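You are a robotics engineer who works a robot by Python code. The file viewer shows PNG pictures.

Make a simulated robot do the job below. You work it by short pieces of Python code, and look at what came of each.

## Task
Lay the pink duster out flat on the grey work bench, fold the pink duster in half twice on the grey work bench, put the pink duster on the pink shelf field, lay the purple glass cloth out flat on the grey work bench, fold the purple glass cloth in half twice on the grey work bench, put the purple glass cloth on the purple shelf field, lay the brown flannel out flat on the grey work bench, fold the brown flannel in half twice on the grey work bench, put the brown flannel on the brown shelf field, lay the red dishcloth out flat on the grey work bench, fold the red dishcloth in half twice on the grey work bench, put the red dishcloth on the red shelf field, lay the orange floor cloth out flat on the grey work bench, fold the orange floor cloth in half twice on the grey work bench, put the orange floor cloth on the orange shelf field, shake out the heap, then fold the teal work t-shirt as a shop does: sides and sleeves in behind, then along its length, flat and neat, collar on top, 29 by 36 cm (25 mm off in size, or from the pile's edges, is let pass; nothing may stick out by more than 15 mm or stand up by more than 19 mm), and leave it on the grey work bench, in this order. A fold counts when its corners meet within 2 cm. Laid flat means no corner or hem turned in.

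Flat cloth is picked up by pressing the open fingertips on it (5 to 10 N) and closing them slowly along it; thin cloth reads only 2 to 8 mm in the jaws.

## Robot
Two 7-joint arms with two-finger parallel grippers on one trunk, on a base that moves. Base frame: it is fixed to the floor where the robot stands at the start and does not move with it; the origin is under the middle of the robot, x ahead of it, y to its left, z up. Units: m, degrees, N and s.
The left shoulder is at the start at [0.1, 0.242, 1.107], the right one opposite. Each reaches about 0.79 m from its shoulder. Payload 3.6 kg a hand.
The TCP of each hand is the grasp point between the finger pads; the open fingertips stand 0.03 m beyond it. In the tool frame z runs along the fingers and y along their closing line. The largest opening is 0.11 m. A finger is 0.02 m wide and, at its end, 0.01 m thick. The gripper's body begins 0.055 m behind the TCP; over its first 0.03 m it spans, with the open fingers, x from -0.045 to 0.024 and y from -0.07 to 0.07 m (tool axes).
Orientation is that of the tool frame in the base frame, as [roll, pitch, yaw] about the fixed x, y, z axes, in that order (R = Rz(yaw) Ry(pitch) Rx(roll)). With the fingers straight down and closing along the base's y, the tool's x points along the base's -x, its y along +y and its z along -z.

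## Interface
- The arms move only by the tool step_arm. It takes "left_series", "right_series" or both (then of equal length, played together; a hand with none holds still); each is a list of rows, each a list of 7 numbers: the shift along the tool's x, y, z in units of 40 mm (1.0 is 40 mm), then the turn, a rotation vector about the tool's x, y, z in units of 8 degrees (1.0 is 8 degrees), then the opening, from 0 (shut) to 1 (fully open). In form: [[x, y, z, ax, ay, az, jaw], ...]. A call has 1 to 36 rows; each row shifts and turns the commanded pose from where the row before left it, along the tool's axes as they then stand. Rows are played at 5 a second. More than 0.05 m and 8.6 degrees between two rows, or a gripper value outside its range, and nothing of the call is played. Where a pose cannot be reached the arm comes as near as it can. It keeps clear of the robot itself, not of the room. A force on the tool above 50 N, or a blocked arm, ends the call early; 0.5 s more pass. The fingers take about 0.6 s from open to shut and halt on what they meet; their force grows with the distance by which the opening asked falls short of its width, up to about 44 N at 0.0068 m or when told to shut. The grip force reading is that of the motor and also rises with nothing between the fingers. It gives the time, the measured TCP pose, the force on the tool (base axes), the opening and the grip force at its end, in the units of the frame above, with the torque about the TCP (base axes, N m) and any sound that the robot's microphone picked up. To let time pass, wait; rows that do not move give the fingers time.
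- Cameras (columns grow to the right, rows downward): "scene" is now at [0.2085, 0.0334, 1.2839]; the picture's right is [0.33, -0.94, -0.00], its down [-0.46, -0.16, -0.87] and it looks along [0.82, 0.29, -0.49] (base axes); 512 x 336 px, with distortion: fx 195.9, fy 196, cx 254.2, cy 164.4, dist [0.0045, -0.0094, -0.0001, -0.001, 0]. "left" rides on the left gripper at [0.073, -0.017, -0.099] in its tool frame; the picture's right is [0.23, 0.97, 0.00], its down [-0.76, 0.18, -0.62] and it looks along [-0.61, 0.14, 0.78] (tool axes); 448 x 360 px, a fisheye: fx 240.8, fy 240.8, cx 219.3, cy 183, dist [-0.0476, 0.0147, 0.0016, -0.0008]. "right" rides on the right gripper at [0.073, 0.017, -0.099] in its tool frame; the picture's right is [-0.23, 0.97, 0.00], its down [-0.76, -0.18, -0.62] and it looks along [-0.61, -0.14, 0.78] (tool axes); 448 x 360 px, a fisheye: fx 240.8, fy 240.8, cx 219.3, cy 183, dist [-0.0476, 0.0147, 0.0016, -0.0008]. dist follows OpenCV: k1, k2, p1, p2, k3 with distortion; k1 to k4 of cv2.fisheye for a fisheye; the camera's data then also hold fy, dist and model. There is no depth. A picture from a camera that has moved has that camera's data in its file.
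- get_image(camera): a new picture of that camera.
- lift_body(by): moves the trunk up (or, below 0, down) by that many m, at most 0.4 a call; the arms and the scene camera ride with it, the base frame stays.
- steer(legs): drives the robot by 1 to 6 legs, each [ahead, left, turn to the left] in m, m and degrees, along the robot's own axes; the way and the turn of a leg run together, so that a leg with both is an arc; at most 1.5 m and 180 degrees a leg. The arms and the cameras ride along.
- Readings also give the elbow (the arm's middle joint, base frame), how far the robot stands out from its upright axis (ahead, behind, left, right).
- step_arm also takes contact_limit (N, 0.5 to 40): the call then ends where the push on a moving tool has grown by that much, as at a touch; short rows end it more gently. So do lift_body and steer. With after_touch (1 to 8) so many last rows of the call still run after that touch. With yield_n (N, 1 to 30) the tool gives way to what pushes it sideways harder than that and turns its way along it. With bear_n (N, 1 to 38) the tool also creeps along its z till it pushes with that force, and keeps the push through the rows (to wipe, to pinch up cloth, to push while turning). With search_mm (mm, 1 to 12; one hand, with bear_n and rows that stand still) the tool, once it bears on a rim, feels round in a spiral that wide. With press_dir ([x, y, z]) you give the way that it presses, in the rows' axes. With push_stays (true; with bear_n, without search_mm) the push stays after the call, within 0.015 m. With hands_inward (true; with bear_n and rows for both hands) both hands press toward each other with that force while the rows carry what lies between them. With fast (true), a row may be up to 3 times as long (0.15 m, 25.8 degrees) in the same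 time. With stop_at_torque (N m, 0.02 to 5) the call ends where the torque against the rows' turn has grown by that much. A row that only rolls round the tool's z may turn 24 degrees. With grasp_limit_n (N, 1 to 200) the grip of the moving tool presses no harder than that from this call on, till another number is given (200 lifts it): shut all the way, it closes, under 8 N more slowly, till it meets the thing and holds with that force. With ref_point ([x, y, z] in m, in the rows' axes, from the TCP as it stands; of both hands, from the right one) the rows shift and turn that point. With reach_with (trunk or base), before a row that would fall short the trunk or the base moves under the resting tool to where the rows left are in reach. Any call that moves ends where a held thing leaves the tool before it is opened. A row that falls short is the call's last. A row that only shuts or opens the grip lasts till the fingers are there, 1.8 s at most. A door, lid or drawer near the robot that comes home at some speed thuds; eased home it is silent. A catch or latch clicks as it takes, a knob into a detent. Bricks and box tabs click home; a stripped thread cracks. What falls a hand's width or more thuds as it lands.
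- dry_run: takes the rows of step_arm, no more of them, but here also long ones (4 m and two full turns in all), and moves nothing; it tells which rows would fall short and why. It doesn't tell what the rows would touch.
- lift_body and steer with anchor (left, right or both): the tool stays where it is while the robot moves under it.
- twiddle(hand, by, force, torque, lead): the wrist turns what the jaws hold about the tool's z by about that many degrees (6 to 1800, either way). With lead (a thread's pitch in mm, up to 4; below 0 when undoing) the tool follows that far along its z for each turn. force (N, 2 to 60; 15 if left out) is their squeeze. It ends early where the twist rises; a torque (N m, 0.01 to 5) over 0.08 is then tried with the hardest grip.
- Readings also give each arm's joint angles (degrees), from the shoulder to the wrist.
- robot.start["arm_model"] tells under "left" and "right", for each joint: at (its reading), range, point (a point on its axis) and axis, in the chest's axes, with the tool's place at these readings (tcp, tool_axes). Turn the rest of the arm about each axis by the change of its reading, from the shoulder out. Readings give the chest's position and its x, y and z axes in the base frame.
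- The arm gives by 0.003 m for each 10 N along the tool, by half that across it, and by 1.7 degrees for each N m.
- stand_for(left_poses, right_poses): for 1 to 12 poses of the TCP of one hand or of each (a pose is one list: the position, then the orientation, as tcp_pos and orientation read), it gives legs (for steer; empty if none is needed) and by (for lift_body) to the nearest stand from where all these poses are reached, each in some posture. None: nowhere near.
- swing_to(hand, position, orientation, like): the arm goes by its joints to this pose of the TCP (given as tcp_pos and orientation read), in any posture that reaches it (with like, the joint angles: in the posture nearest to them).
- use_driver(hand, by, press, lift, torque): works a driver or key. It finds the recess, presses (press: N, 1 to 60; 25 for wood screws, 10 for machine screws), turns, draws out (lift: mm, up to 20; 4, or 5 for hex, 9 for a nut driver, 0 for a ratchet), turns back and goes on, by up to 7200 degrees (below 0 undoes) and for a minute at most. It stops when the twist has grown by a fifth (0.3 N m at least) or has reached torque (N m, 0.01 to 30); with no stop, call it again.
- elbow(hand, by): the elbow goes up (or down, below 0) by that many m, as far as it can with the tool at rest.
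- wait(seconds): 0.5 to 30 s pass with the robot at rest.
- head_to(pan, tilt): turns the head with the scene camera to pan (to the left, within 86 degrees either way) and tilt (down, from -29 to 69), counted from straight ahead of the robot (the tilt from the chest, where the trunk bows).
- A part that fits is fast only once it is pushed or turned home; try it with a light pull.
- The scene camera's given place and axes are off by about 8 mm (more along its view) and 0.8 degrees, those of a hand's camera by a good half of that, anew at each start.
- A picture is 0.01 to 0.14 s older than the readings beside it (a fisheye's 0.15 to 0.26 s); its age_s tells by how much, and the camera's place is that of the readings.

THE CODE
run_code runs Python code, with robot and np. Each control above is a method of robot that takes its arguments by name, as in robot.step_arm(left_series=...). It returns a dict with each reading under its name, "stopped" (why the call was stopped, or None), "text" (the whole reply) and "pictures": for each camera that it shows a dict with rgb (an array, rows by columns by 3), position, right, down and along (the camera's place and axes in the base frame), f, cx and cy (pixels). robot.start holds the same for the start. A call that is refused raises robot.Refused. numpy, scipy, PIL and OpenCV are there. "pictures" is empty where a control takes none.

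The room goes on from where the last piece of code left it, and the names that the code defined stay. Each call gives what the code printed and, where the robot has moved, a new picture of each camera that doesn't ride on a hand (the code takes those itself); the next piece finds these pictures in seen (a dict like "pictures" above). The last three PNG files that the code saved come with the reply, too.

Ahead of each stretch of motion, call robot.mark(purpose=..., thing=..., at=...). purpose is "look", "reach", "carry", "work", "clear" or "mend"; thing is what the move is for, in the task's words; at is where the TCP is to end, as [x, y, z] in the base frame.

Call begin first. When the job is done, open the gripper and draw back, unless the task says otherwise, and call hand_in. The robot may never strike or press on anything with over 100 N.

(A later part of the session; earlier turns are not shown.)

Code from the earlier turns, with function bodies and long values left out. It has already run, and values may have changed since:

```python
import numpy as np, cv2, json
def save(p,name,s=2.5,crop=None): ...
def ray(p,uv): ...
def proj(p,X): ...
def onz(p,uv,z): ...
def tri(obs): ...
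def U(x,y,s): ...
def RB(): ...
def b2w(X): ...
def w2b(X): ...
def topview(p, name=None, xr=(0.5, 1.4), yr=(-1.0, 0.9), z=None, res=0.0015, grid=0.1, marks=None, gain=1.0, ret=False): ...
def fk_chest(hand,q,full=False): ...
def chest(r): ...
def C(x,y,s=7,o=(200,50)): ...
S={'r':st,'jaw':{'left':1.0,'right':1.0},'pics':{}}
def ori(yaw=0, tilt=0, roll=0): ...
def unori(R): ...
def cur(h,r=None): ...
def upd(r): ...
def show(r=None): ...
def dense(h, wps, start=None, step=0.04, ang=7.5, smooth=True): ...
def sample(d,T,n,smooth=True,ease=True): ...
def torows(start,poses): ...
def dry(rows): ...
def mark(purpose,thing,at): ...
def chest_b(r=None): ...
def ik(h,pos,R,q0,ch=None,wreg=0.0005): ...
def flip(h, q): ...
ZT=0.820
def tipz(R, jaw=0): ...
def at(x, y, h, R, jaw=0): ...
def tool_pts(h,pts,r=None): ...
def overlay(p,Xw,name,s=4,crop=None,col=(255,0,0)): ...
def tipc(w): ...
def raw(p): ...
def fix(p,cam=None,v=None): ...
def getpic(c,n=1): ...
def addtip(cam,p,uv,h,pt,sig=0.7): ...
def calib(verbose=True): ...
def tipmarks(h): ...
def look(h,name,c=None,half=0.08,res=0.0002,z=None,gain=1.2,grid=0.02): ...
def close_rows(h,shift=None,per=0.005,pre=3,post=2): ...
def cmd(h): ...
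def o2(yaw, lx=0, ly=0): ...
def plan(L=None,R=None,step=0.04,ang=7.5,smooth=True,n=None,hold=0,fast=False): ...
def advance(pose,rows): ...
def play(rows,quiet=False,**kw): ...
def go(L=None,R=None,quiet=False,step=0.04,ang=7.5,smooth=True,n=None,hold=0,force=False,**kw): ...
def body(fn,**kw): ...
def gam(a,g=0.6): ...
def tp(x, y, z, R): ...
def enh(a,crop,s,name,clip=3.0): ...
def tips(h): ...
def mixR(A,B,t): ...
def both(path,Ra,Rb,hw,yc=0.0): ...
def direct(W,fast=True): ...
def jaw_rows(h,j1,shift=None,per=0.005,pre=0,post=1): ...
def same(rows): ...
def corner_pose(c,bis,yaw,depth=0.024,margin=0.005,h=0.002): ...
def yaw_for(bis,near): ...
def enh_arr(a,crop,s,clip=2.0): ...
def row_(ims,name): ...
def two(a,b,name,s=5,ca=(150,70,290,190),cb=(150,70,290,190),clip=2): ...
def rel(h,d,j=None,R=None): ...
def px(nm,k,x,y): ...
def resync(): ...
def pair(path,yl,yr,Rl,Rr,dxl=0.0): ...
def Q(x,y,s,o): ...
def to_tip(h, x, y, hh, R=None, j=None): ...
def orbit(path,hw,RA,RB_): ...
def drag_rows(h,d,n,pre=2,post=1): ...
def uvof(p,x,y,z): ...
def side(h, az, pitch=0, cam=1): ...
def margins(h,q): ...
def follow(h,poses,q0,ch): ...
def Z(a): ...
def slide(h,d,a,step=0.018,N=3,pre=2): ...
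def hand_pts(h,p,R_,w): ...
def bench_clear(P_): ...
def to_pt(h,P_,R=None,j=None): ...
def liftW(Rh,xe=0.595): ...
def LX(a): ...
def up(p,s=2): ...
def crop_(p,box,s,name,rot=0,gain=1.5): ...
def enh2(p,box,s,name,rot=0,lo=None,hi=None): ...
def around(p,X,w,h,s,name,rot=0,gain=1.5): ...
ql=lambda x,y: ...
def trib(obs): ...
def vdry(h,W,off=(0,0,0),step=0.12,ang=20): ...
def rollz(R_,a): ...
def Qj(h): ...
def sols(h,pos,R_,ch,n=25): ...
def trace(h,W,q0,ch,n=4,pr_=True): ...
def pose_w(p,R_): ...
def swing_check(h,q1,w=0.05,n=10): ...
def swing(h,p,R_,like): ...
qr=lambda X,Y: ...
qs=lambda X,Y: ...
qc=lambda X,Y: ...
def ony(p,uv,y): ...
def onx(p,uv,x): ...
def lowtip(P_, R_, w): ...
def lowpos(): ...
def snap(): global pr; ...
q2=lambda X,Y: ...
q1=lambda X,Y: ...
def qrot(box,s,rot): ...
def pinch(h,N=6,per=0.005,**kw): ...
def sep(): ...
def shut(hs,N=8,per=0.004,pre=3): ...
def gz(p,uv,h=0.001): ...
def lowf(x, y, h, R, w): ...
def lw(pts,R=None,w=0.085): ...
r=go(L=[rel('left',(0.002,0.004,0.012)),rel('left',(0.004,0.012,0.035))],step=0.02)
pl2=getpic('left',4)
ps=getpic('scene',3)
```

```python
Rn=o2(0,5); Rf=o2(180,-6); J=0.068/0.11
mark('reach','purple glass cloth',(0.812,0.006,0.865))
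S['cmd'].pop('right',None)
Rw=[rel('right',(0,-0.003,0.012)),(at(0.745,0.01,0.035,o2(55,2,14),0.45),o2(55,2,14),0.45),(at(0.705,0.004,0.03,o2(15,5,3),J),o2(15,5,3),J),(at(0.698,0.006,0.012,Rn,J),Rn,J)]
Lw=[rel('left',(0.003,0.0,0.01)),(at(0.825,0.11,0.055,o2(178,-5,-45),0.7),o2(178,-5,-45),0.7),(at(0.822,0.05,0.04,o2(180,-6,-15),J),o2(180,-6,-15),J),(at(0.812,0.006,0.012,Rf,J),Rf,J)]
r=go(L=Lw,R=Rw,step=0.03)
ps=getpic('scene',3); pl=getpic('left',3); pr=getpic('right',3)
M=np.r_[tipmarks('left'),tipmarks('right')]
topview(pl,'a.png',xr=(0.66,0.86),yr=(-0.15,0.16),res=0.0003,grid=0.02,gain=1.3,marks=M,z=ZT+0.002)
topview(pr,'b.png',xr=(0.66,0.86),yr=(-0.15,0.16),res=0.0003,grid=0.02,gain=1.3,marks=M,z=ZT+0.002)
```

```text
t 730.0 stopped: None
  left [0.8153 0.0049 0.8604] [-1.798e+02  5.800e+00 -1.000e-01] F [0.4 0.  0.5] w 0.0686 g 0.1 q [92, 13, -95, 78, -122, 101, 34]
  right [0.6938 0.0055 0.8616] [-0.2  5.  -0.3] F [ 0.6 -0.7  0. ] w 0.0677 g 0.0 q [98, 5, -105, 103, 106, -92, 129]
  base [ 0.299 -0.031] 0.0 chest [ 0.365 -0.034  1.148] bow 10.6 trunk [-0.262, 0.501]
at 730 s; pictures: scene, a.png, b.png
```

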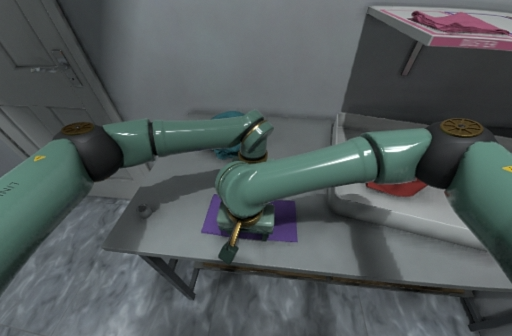

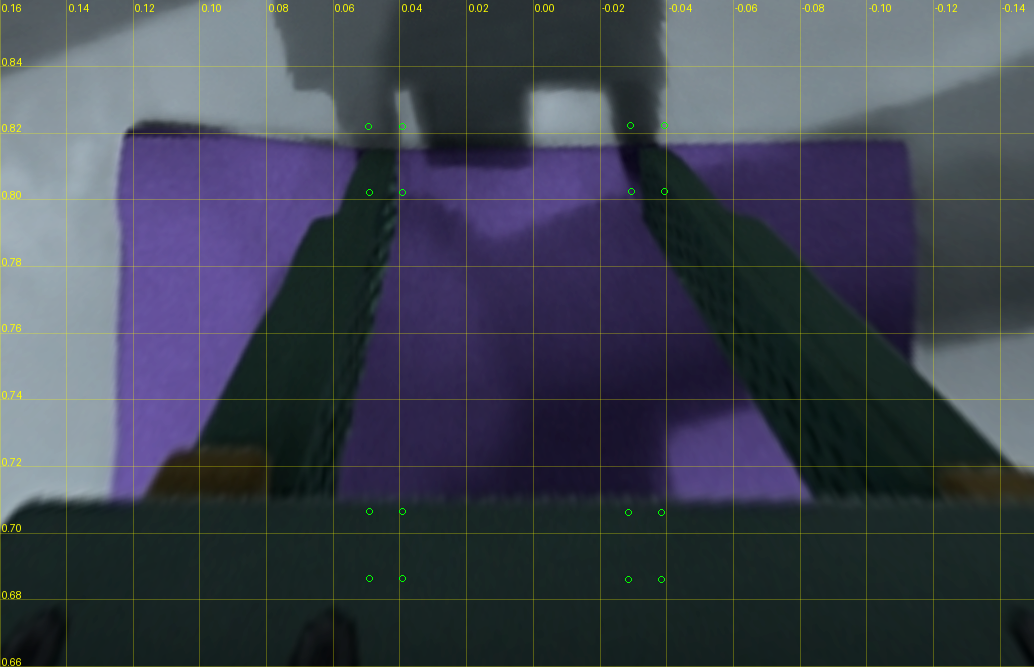

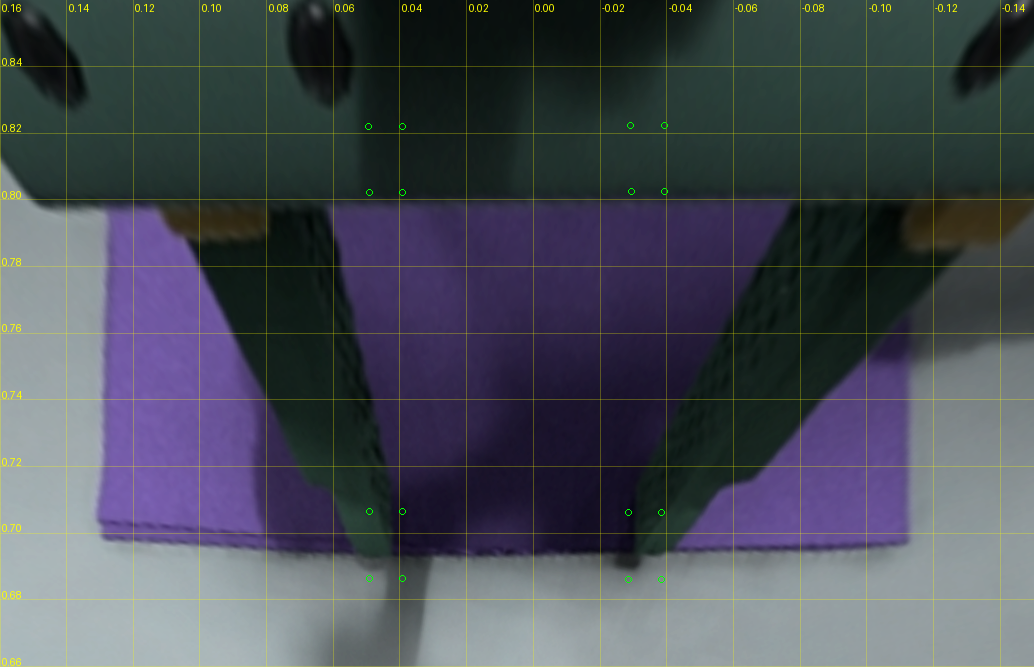

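```python
mark('work','purple glass cloth',(0.811,0.006,0.853))
go(L=[to_tip('left',0.811,0.006,0.003,Rf)],R=[to_tip('right',0.6975,0.0085,0.003,Rn)],quiet=True)
r=shut(['left','right'],N=6,per=0.004,pre=4)
ps=getpic('scene',3); pl=getpic('left',3); pr=getpic('right',3)
M=np.r_[tipmarks('left'),tipmarks('right')]
topview(pl,'a.png',xr=(0.66,0.86),yr=(-0.15,0.16),res=0.0003,grid=0.02,gain=1.3,marks=M,z=ZT+0.002)
topview(pr,'b.png',xr=(0.66,0.86),yr=(-0.15,0.16),res=0.0003,grid=0.02,gain=1.3,marks=M,z=ZT+0.002)
row_([enh_arr(pl['rgb'],(60,80,380,250),3,2),enh_arr(pr['rgb'],(60,80,380,250),3,2)],'c.png')
```

```text
t 736.0 stopped: None
  left [0.8138 0.0056 0.8516] [-179.8    5.7   -0.3] F [-0.3  0.1  5.3] w 0.0031 g 44.0 q [91, 13, -96, 78, -123, 100, 34]
  right [0.6955 0.0095 0.8514] [0.1 5.4 0. ] F [ 0.8 -0.7  5.8] w 0.0054 g 27.7 q [97, 4, -105, 102, 104, -91, 128]
  base [ 0.299 -0.032] 0.0 chest [ 0.363 -0.035  1.15 ] bow 10.6 trunk [-0.262, 0.501]
at 736 s; pictures: scene, a.png, b.png, c.png
```

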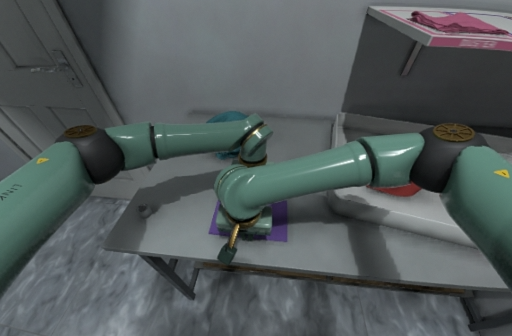

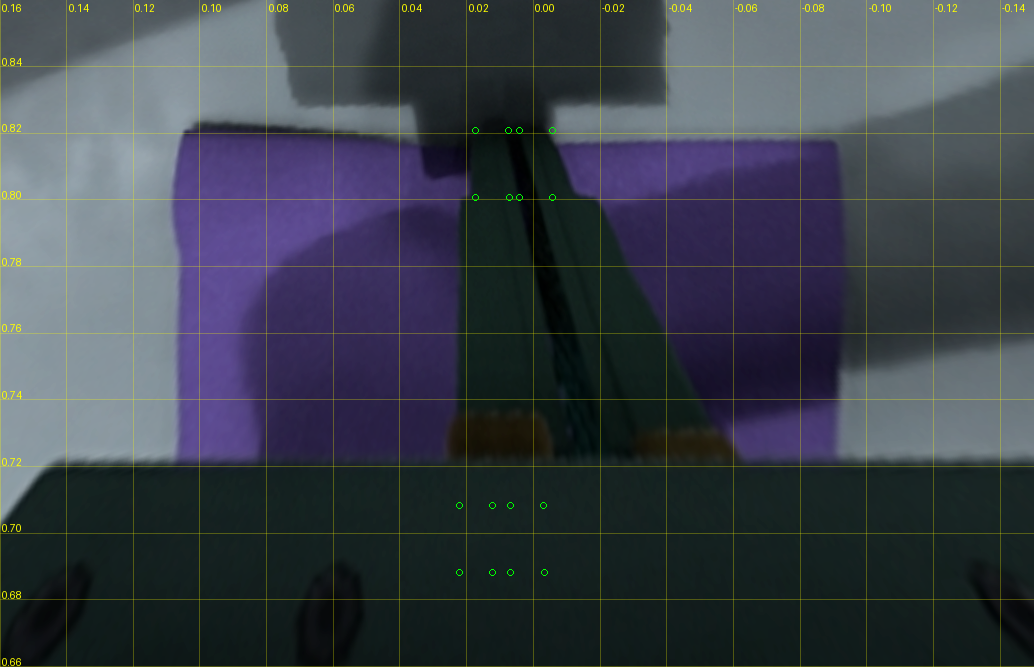

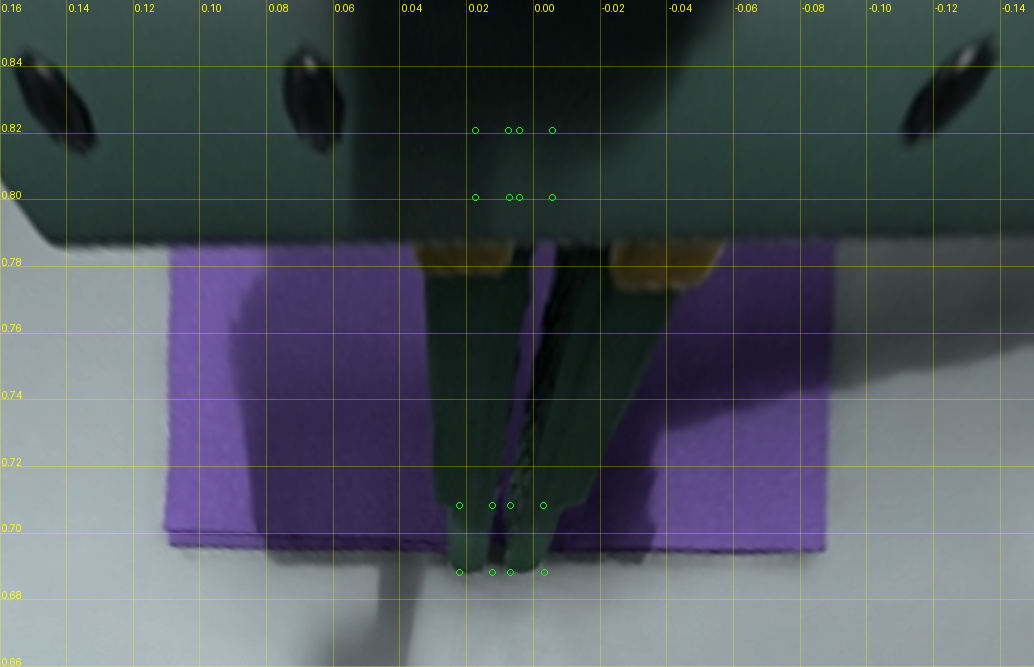

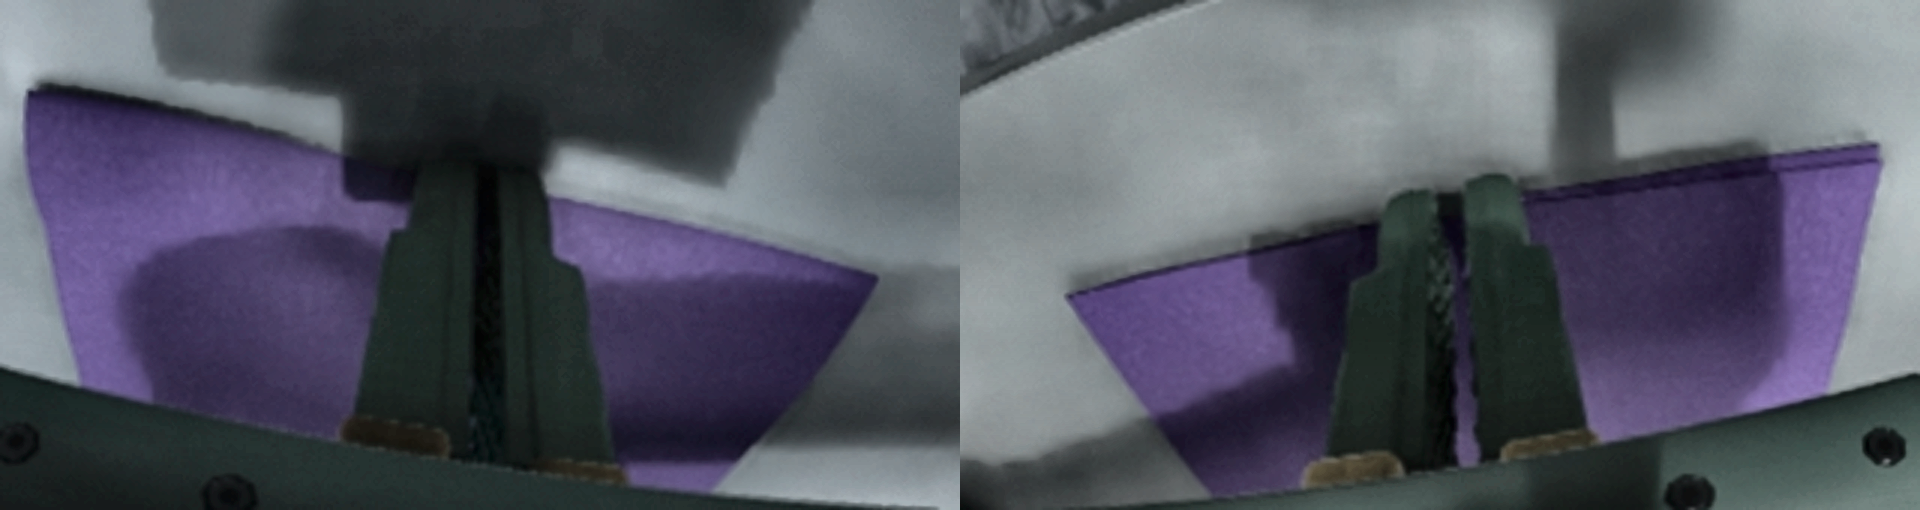

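```python
S['cmd']={}
tl,tr=tips('left'),tips('right'); c=(tl+tr)/2; hw=np.linalg.norm(tl-tr)/2; print(c,hw)
mark('work','purple glass cloth',(0.60,0.057,0.95))
P=orbit([(c[0],c[1],0.03,0,0),(c[0]-0.005,c[1],0.085,3,0),(c[0]-0.025,0.005,0.128,25,-3),(0.68,0.0,0.14,60,-9),(0.615,0.0,0.13,86,-15),(0.598,0.0,0.10,90,-18)],hw,Rf,Rn)
r=go(**P,step=0.03,ang=6.5)
ps=getpic('scene',3); pl=getpic('left',2); pr=getpic('right',2)
crop_(ps,(150,160,380,336),4,'a.png',gain=1.3)
row_([crop_(pl,(100,40,340,240),3,None,gain=1.4),crop_(pr,(100,40,340,240),3,None,gain=1.4)],'b.png')
```

```text
[0.75456824 0.00762431 0.82164094] 0.05627210791480712
t 740.1 stopped: None
  left [0.6056 0.0599 0.9461] [-88.    5.8 -18.5] F [-0.3 -0.3  0. ] w 0.0031 g 43.9 q [80, 34, -73, 129, -123, 120, 144]
  right [ 0.6077 -0.0582  0.9465] [88.   4.7 18.7] F [ 0.4  0.3 -0.5] w 0.0053 g 27.2 q [87, 21, -81, 121, 136, -112, 48]
  base [ 0.299 -0.031] 0.0 chest [ 0.364 -0.035  1.149] bow 10.6 trunk [-0.262, 0.501]
at 741 s; pictures: scene, a.png, b.png
```

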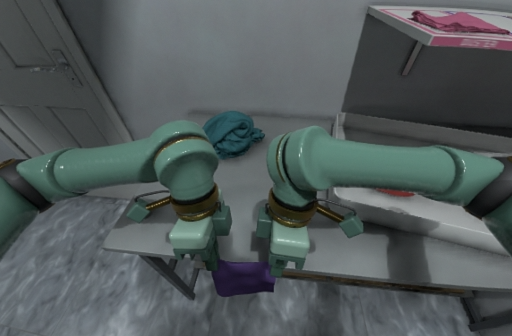

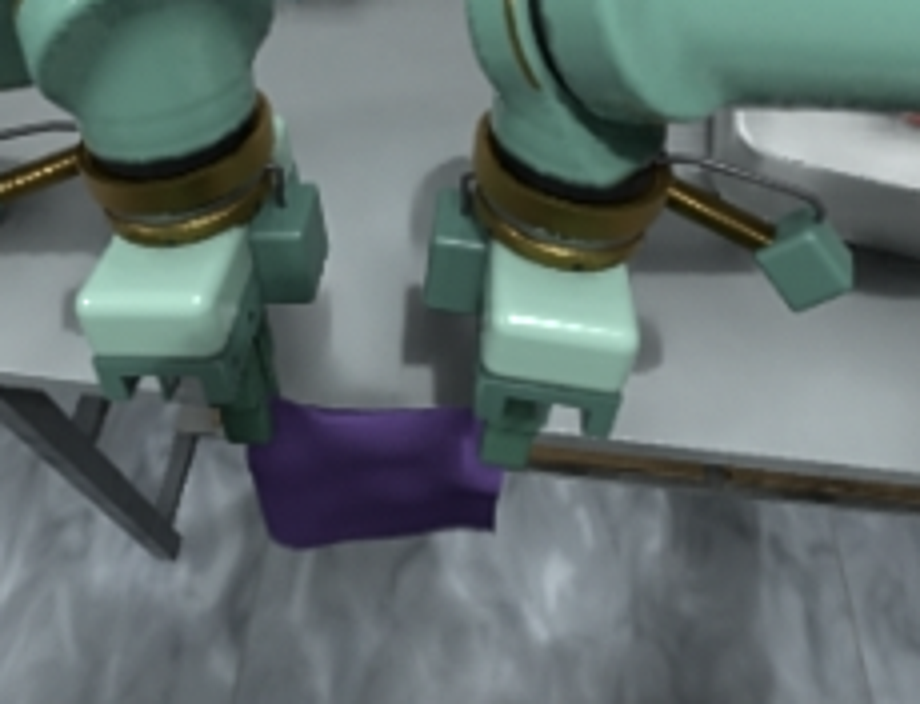

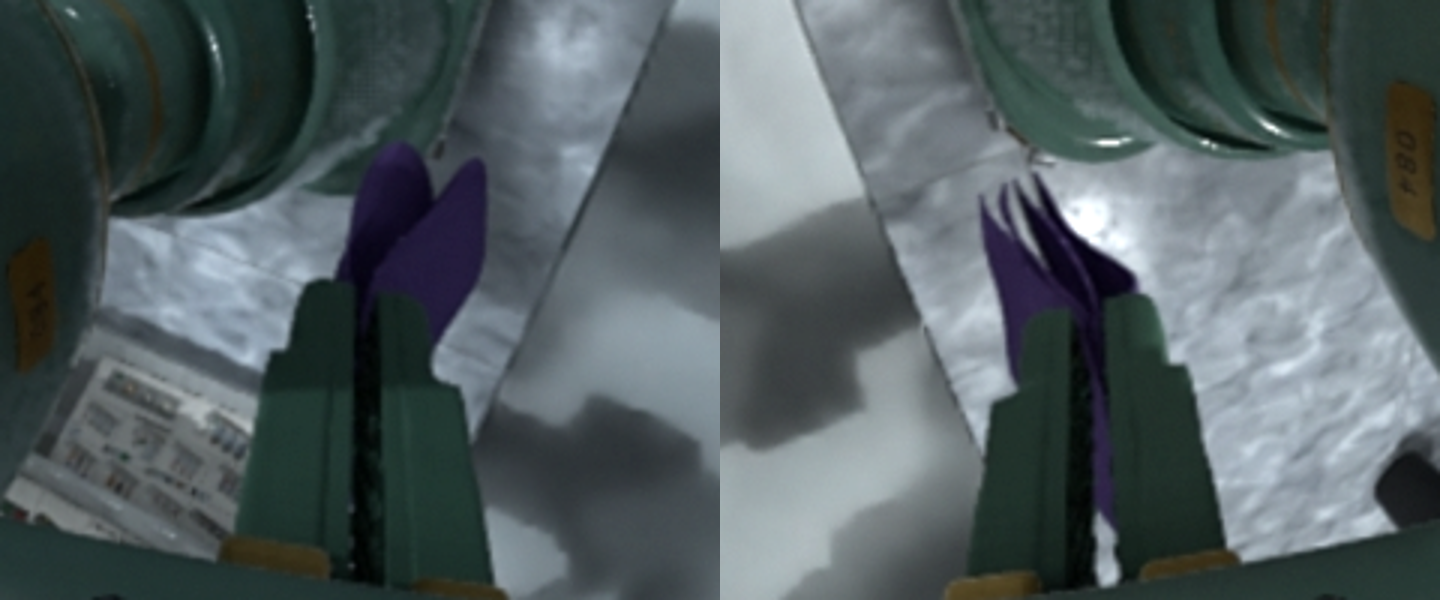

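```python
mark('work','purple glass cloth',(0.76,0.057,0.86))
P=orbit([(0.602,0,0.082,90,-20),(0.63,0,0.058,90,-25),(0.68,0,0.035,90,-32),(0.73,0,0.022,90,-39),(0.765,0,0.015,90,-42)],hw+0.0005,Rf,Rn)
r=go(**P,step=0.022)
ps=getpic('scene',3); pl=getpic('left',2); pr=getpic('right',2)
topview(ps,'a.png',xr=(0.60,0.85),yr=(-0.15,0.15),res=0.0004,grid=0.02,gain=1.3,marks=np.r_[tipmarks('left'),tipmarks('right')])
row_([crop_(pl,(100,40,340,240),4,None,gain=1.4),crop_(pr,(100,40,340,240),4,None,gain=1.4)],'b.png')
```

```text
t 743.8 stopped: None
  left [0.7849 0.0617 0.8551] [-85.8   4.8 -42.4] F [-0.5 -4.1 -0.2] w 0.0031 g 43.8 q [86, 12, -94, 53, -112, 131, 87]
  right [ 0.7872 -0.0599  0.8545] [86.3  4.2 42.9] F [-0.3  4.2  0.7] w 0.0053 g 27.3 q [82, -2, -84, 38, 159, -139, 8]
  base [ 0.299 -0.031] 0.0 chest [ 0.364 -0.034  1.151] bow 10.6 trunk [-0.262, 0.501]
at 745 s; pictures: scene, a.png, b.png
```

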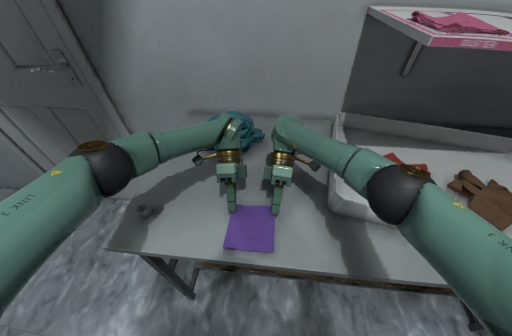

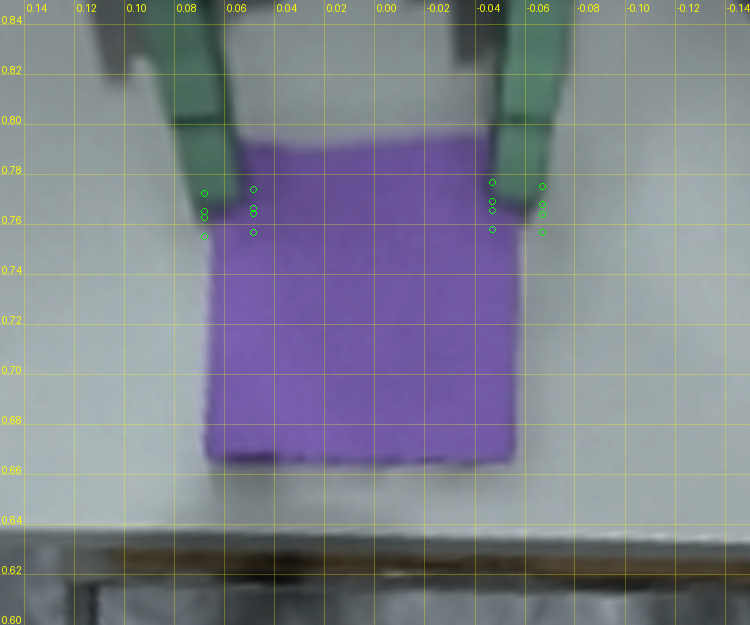

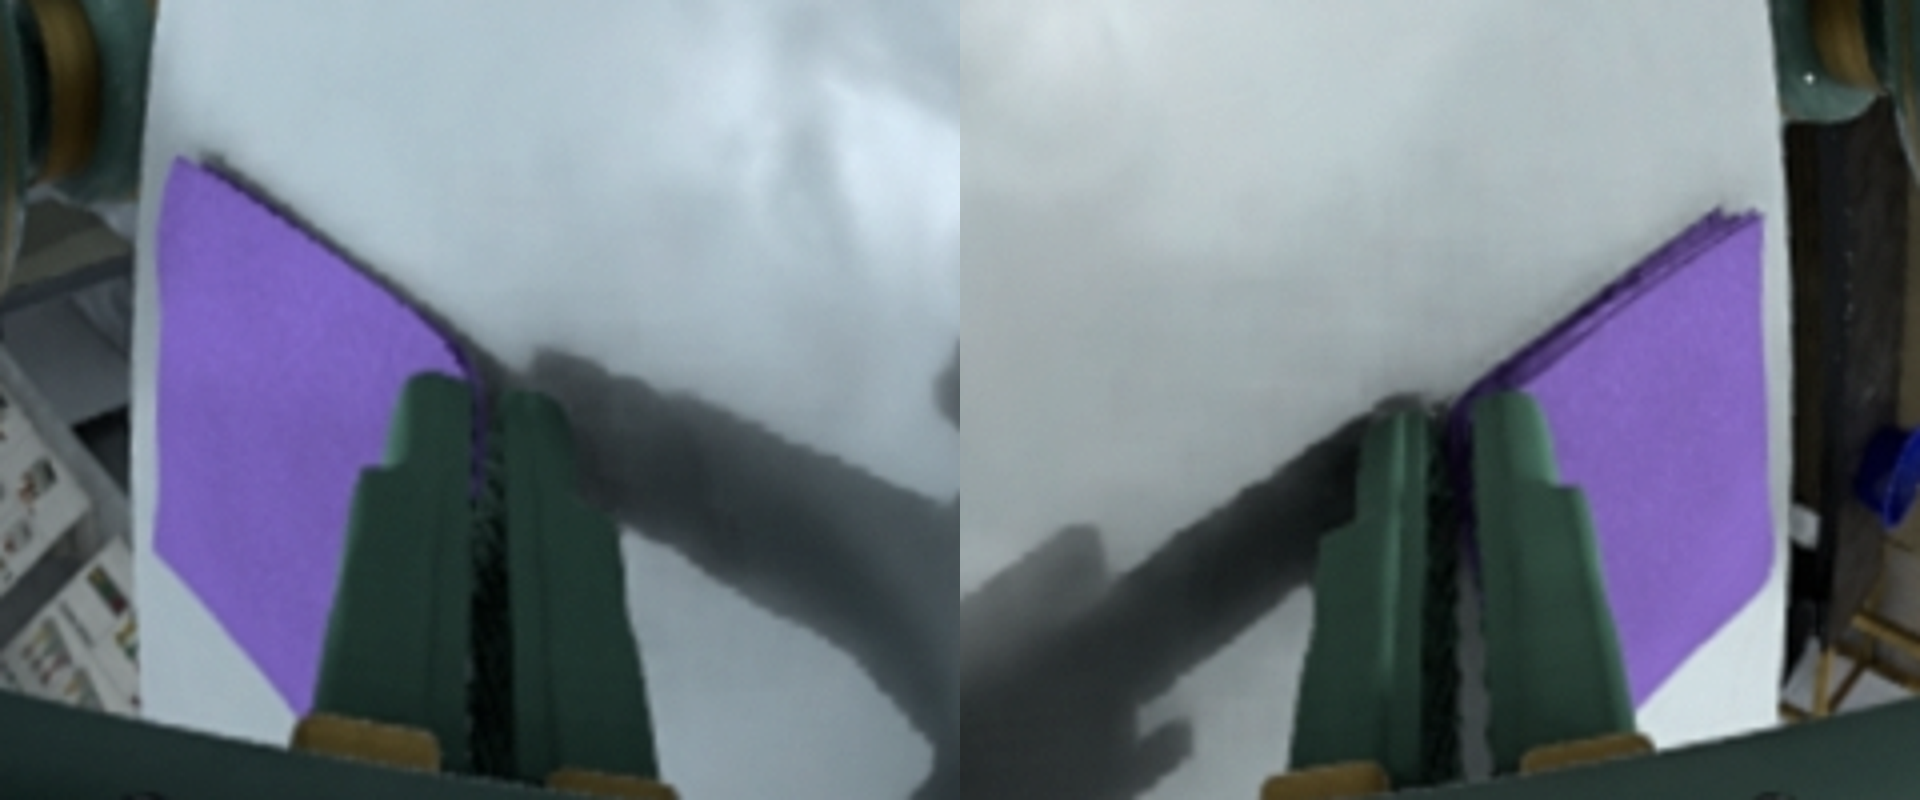

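```python
mark('clear','purple glass cloth',(0.79,0.09,0.90))
go(L=[rel('left',(0.001,-0.0012,-0.002))],R=[rel('right',(0.001,0.0012,-0.002))],quiet=True)
play({'left':[[0,0,0,0,0,0,0.12]]*2,'right':[[0,0,0,0,0,0,0.13]]*2},quiet=True)
L=[rel('left',(0.006,0.016,0.001),0.13),rel('left',(0.010,0.026,0.014),0.2),(at(0.76,0.085,0.05,o2(270,-20),0.4),o2(270,-20),0.4)]
Rw=[rel('right',(0.006,-0.016,0.001),0.14),rel('right',(0.008,-0.028,0.014),0.2),(at(0.72,-0.105,0.05,o2(80,-15),0.4),o2(80,-15),0.4)]
r=go(L=L,R=Rw,step=0.025)
ps=getpic('scene',3); pl=getpic('left',3); pr=getpic('right',3)
topview(ps,'a.png',xr=(0.60,0.85),yr=(-0.15,0.15),res=0.0004,grid=0.02,gain=1.3,marks=np.r_[tipmarks('left'),tipmarks('right')])
row_([crop_(pl,(100,60,340,260),4,None,gain=1.4),crop_(pr,(100,60,340,260),4,None,gain=1.4)],'b.png')
```

```text
t 748.5 stopped: None
  left [0.7711 0.0862 0.9071] [-90.    0.3 -20.3] F [ 0.3  0.2 -0.5] w 0.0439 g 0.1 q [91, 27, -88, 88, -121, 120, 110]
  right [ 0.7287 -0.1061  0.9061] [80.1 -2.7 14.8] F [ 0.7 -0.1 -0.6] w 0.0443 g 0.1 q [88, 24, -84, 99, 134, -120, 37]
  base [ 0.299 -0.031] 0.0 chest [ 0.365 -0.035  1.149] bow 10.6 trunk [-0.262, 0.501]
at 748 s; pictures: scene, a.png, b.png
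```

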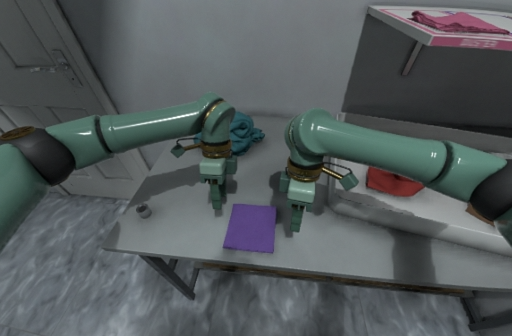

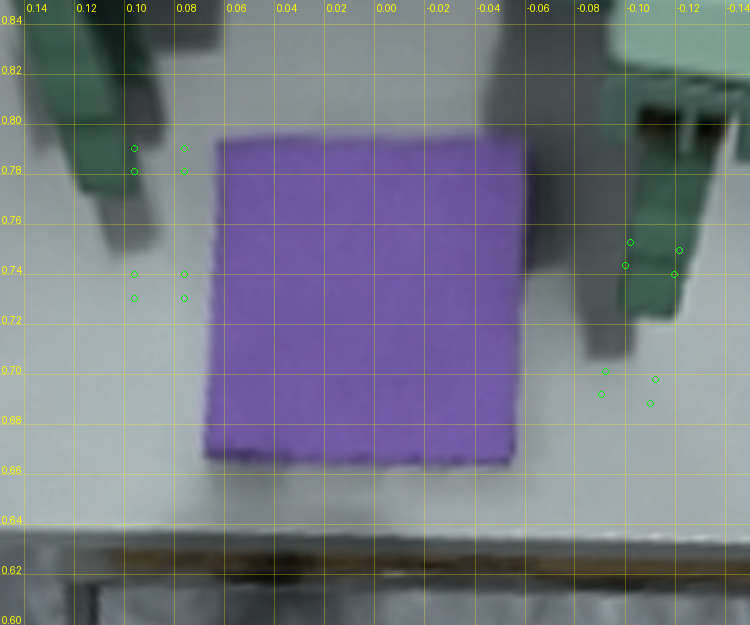

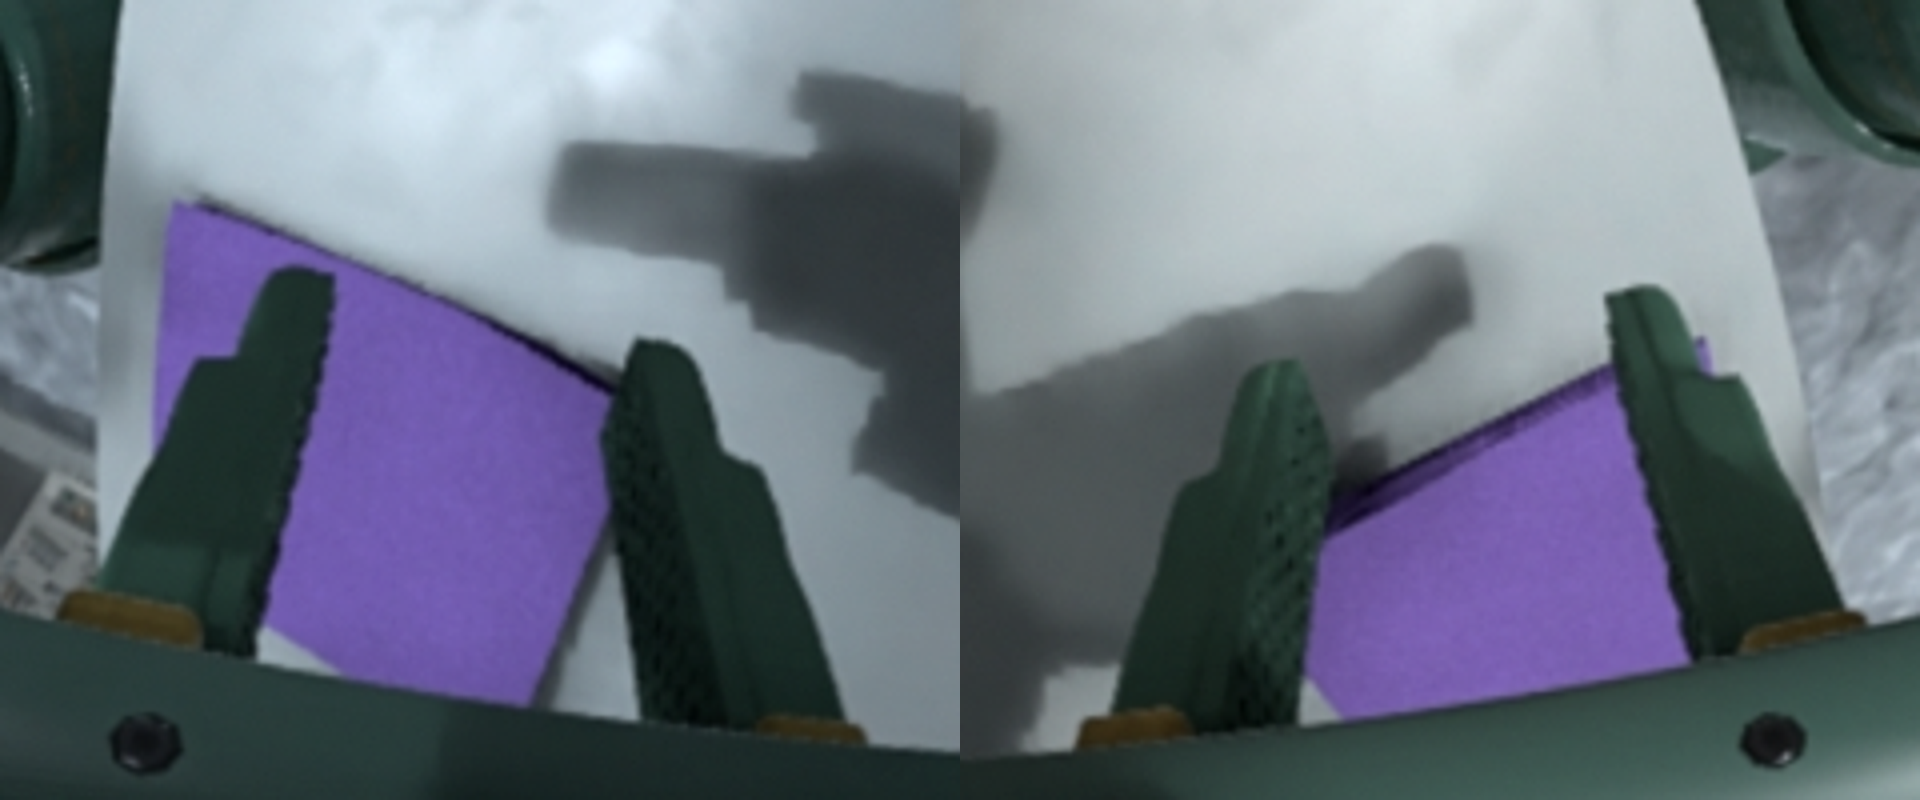

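```python
import linecache
ks=sorted([k for k in linecache.cache if k.startswith('code')],key=lambda s:int(s[4:]) if s[4:].isdigit() else 0)
print(len(ks),ks[-1])
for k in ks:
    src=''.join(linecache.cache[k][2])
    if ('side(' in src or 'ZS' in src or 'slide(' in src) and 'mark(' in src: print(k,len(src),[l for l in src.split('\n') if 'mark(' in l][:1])
```

```text
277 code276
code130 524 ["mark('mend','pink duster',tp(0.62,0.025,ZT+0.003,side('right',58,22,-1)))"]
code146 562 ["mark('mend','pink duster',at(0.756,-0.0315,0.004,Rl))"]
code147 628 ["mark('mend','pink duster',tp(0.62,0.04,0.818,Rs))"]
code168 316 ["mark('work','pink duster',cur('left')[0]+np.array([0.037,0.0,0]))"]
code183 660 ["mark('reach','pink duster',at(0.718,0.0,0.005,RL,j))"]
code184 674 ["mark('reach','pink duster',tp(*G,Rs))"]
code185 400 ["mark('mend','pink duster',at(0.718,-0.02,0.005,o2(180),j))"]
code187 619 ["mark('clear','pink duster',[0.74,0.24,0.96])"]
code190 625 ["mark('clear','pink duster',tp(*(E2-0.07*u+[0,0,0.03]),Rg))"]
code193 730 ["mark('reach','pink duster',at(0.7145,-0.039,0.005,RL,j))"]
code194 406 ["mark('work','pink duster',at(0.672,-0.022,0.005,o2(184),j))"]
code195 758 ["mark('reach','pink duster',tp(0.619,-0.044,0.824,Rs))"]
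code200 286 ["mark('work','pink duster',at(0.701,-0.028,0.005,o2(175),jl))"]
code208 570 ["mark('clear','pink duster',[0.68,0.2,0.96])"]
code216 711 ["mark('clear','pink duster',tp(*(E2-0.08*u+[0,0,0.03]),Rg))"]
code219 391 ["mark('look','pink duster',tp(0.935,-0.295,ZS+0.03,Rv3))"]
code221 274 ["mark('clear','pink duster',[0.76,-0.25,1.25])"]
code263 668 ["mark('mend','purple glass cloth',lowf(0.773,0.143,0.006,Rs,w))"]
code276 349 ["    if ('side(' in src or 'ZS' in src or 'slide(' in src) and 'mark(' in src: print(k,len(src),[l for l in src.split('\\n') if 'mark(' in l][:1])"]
at 748 s; pictures: none, as the robot has not moved
```

```python
jl=0.05/0.11; RL=o2(210)
mark('reach','purple glass cloth',at(0.7376,0.006,0.005,RL,jl))
body('lift_body',by=0.06)
Rs=side('right',45,25,-1); j=0.08/0.11; u=np.array([np.cos(np.radians(45)),np.sin(np.radians(45)),0])
Rm=mixR(o2(100),Rs,0.45)
Lw=[(at(0.745,0.03,0.06,o2(230,-5),jl),o2(230,-5),jl),(at(0.7376,0.006,0.03,RL,jl),RL,jl),(at(0.7376,0.006,0.008,RL,jl),RL,jl)]
Rw=[(tp(0.655,-0.115,0.915,Rm),Rm,0.5),(tp(0.575,-0.105,0.865,Rs),Rs,0.65),(tp(0.56,-0.088,0.815,Rs),Rs,j)]
rows=plan(L=Lw,R=Rw,step=0.035); print(len(rows['left']),dry(rows))
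D=dense('right',Rw,start=cmd('right'),step=0.02,ang=5); 
print([bench_clear(hand_pts('right',p,R_,jj*0.11))[0] for p,R_,jj in sample(D,D[0],14,False)])
```

```text
15 right hand would fall short: row 8, 9, 10, 11, 12, 13, 14 (row 8: joint 4 at its end (1 is at the shoulder); short by 0.003 m and 1.0 degrees; another posture of the arm reaches the last pose; with reach_with the robot looks for a place from which the rows are in reach)
[0.1066, 0.106, 0.1055, 0.0984, 0.0911, 0.0837, 0.0769, 0.0629, 0.0541, 0.0532, 0.0578, 0.0652, 0.0723, 0.0641]
at 750 s; pictures: scene
```

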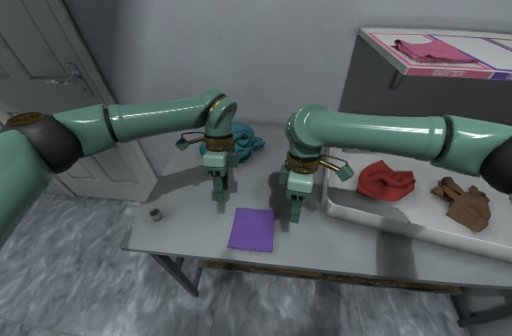

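```python
show()
Rm=mixR(o2(100),Rs,0.35); Rm2=mixR(o2(100),Rs,0.75)
Rw=[(tp(0.675,-0.10,0.895,Rm),Rm,0.4),(tp(0.615,-0.085,0.85,Rm2),Rm2,0.4),(tp(0.585,-0.08,0.825,Rs),Rs,0.5),(tp(0.572,-0.075,0.811,Rs),Rs,j)]
Lw=[(at(0.745,0.03,0.06,o2(230,-5),jl),o2(230,-5),jl),(at(0.739,0.008,0.035,RL,jl),RL,jl),(at(0.7376,0.006,0.02,RL,jl),RL,jl),(at(0.7376,0.006,0.008,RL,jl),RL,jl)]
rows=plan(L=Lw,R=Rw,step=0.035); print(len(rows['left']),dry(rows))
D=dense('right',Rw,start=cmd('right'),step=0.02,ang=5); 
print([bench_clear(hand_pts('right',p,R_,jj*0.11))[0] for p,R_,jj in sample(D,D[0],14,False)])
```

```text
t 749.8 stopped: None
  left [0.7711 0.0863 0.9651] [-90.1   0.2 -20.7] F [-0.3  0.6 -0.7] w 0.0439 g 0.1 q [92, 25, -94, 82, -115, 116, 108]
  right [ 0.729  -0.1058  0.9647] [80.  -2.7 15. ] F [ 0.  -0.3  0.3] w 0.0443 g 0.1 q [95, 22, -97, 94, 135, -106, 25]
  base [ 0.3   -0.031] 0.0 chest [ 0.346 -0.034  1.209] bow 7.5 trunk [-0.322, 0.441]
14 every row is in reach
[0.1041, 0.1009, 0.0976, 0.0895, 0.0797, 0.0698, 0.0585, 0.041, 0.0286, 0.0276, 0.0328, 0.0416, 0.045, 0.0517]
at 750 s; pictures: scene
```

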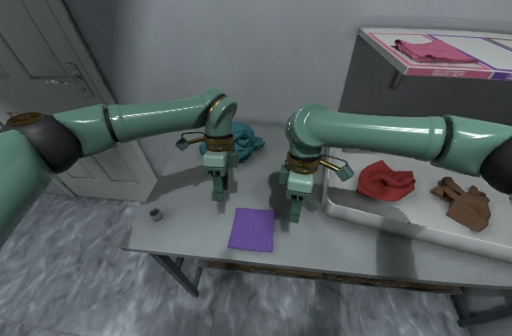

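```python
r=play(rows,quiet=True)
mark('work','purple glass cloth',at(0.686,0.003,0.005,o2(195),jl))
slide('left',(-0.0516,-0.003),-15,step=0.011,pre=3)
ps=getpic('scene',3); pl=getpic('left',2); pr=getpic('right',3)
topview(ps,'a.png',xr=(0.55,0.80),yr=(-0.15,0.15),res=0.0004,grid=0.02,gain=1.3,z=ZT+0.003,marks=np.r_[tipmarks('left'),tipmarks('right')])
crop_(pr,(100,30,400,260),4,'b.png',rot=-90,gain=1.5)
```

```text
t 755.0 stopped: None
  left [0.6881 0.0025 0.8541] [-164.8   -0.8    0.5] F [1.5 0.4 3. ] w 0.0502 g 0.5 q [85, 18, -106, 105, -134, 88, 80]
  right [ 0.551  -0.0936  0.8255] [ 1.351e+02 -1.000e-01 -6.500e+01] F [-0.8  0.6 -1.3] w 0.0806 g 0.0 q [48, 44, -122, 129, -34, -70, 24]
  base [ 0.3   -0.031] 0.0 chest [ 0.346 -0.035  1.209] bow 7.4 trunk [-0.322, 0.441]
at 755 s; pictures: scene, a.png, b.png
```

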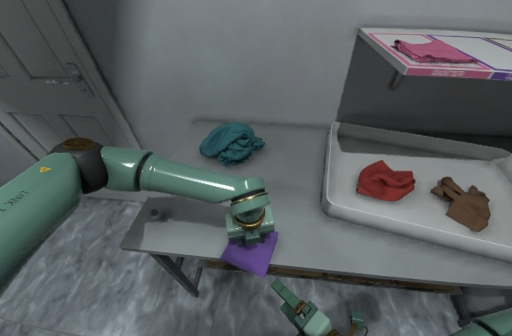

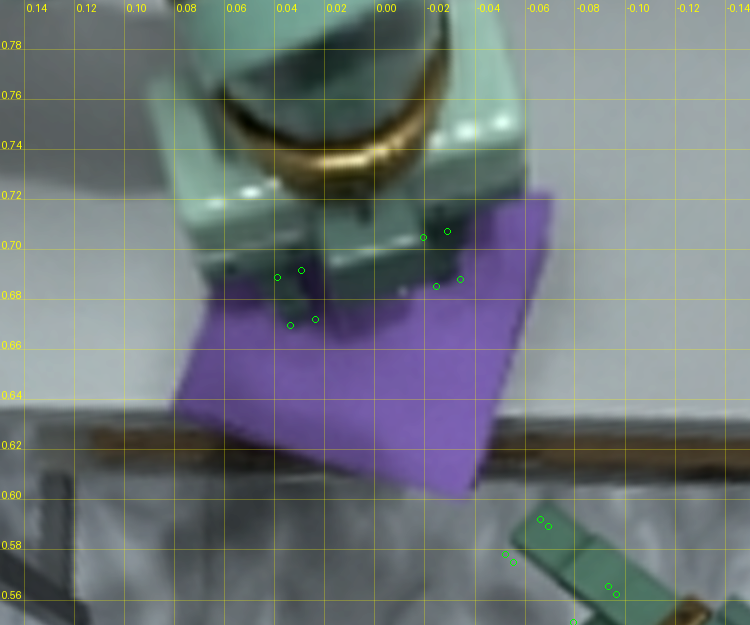

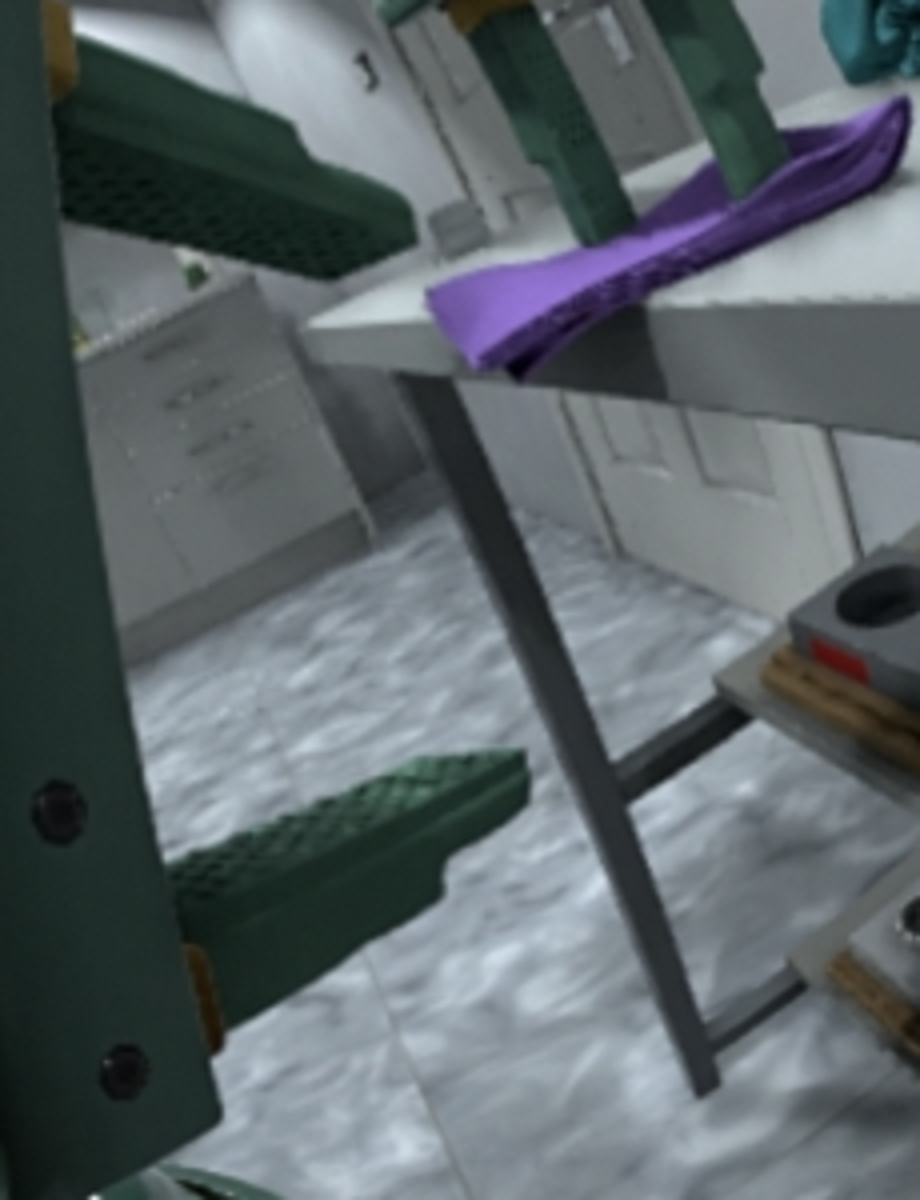

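```python
G=np.array([0.6235,-0.020,0.811]); G1=G+0.0175*u
mark('reach','purple glass cloth',tp(0.6215,-0.022,0.824,Rs))
go(R=[to_pt('right',G-0.012*u,Rs,j),to_pt('right',G1,Rs,j)],step=0.025,quiet=True)
play({'right':close_rows('right',shift=tuple(-0.0205*u+[0,0,0.013]),pre=0,post=3,per=0.007)})
print(tips('right'))
pr=getpic('right',3); crop_(pr,(130,70,330,230),6,'b.png',rot=-90,gain=1.5)
```

```text
t 759.1 stopped: None
  left [0.6864 0.0032 0.8545] [-165.    -0.5    0.4] F [-1.  -0.6  3.2] w 0.05 g 0.1 q [85, 18, -106, 105, -134, 88, 80]
  right [ 0.604  -0.0416  0.8379] [135.1  -0.  -65.1] F [2.3 1.5 1.3] w 0.0064 g 6.9 q [52, 34, -115, 125, -20, -70, 19]
  base [ 0.299 -0.031] 0.0 chest [ 0.346 -0.035  1.208] bow 7.4 trunk [-0.322, 0.441]
[ 0.62319424 -0.02229323  0.82526893]
at 759 s; pictures: scene, b.png
```

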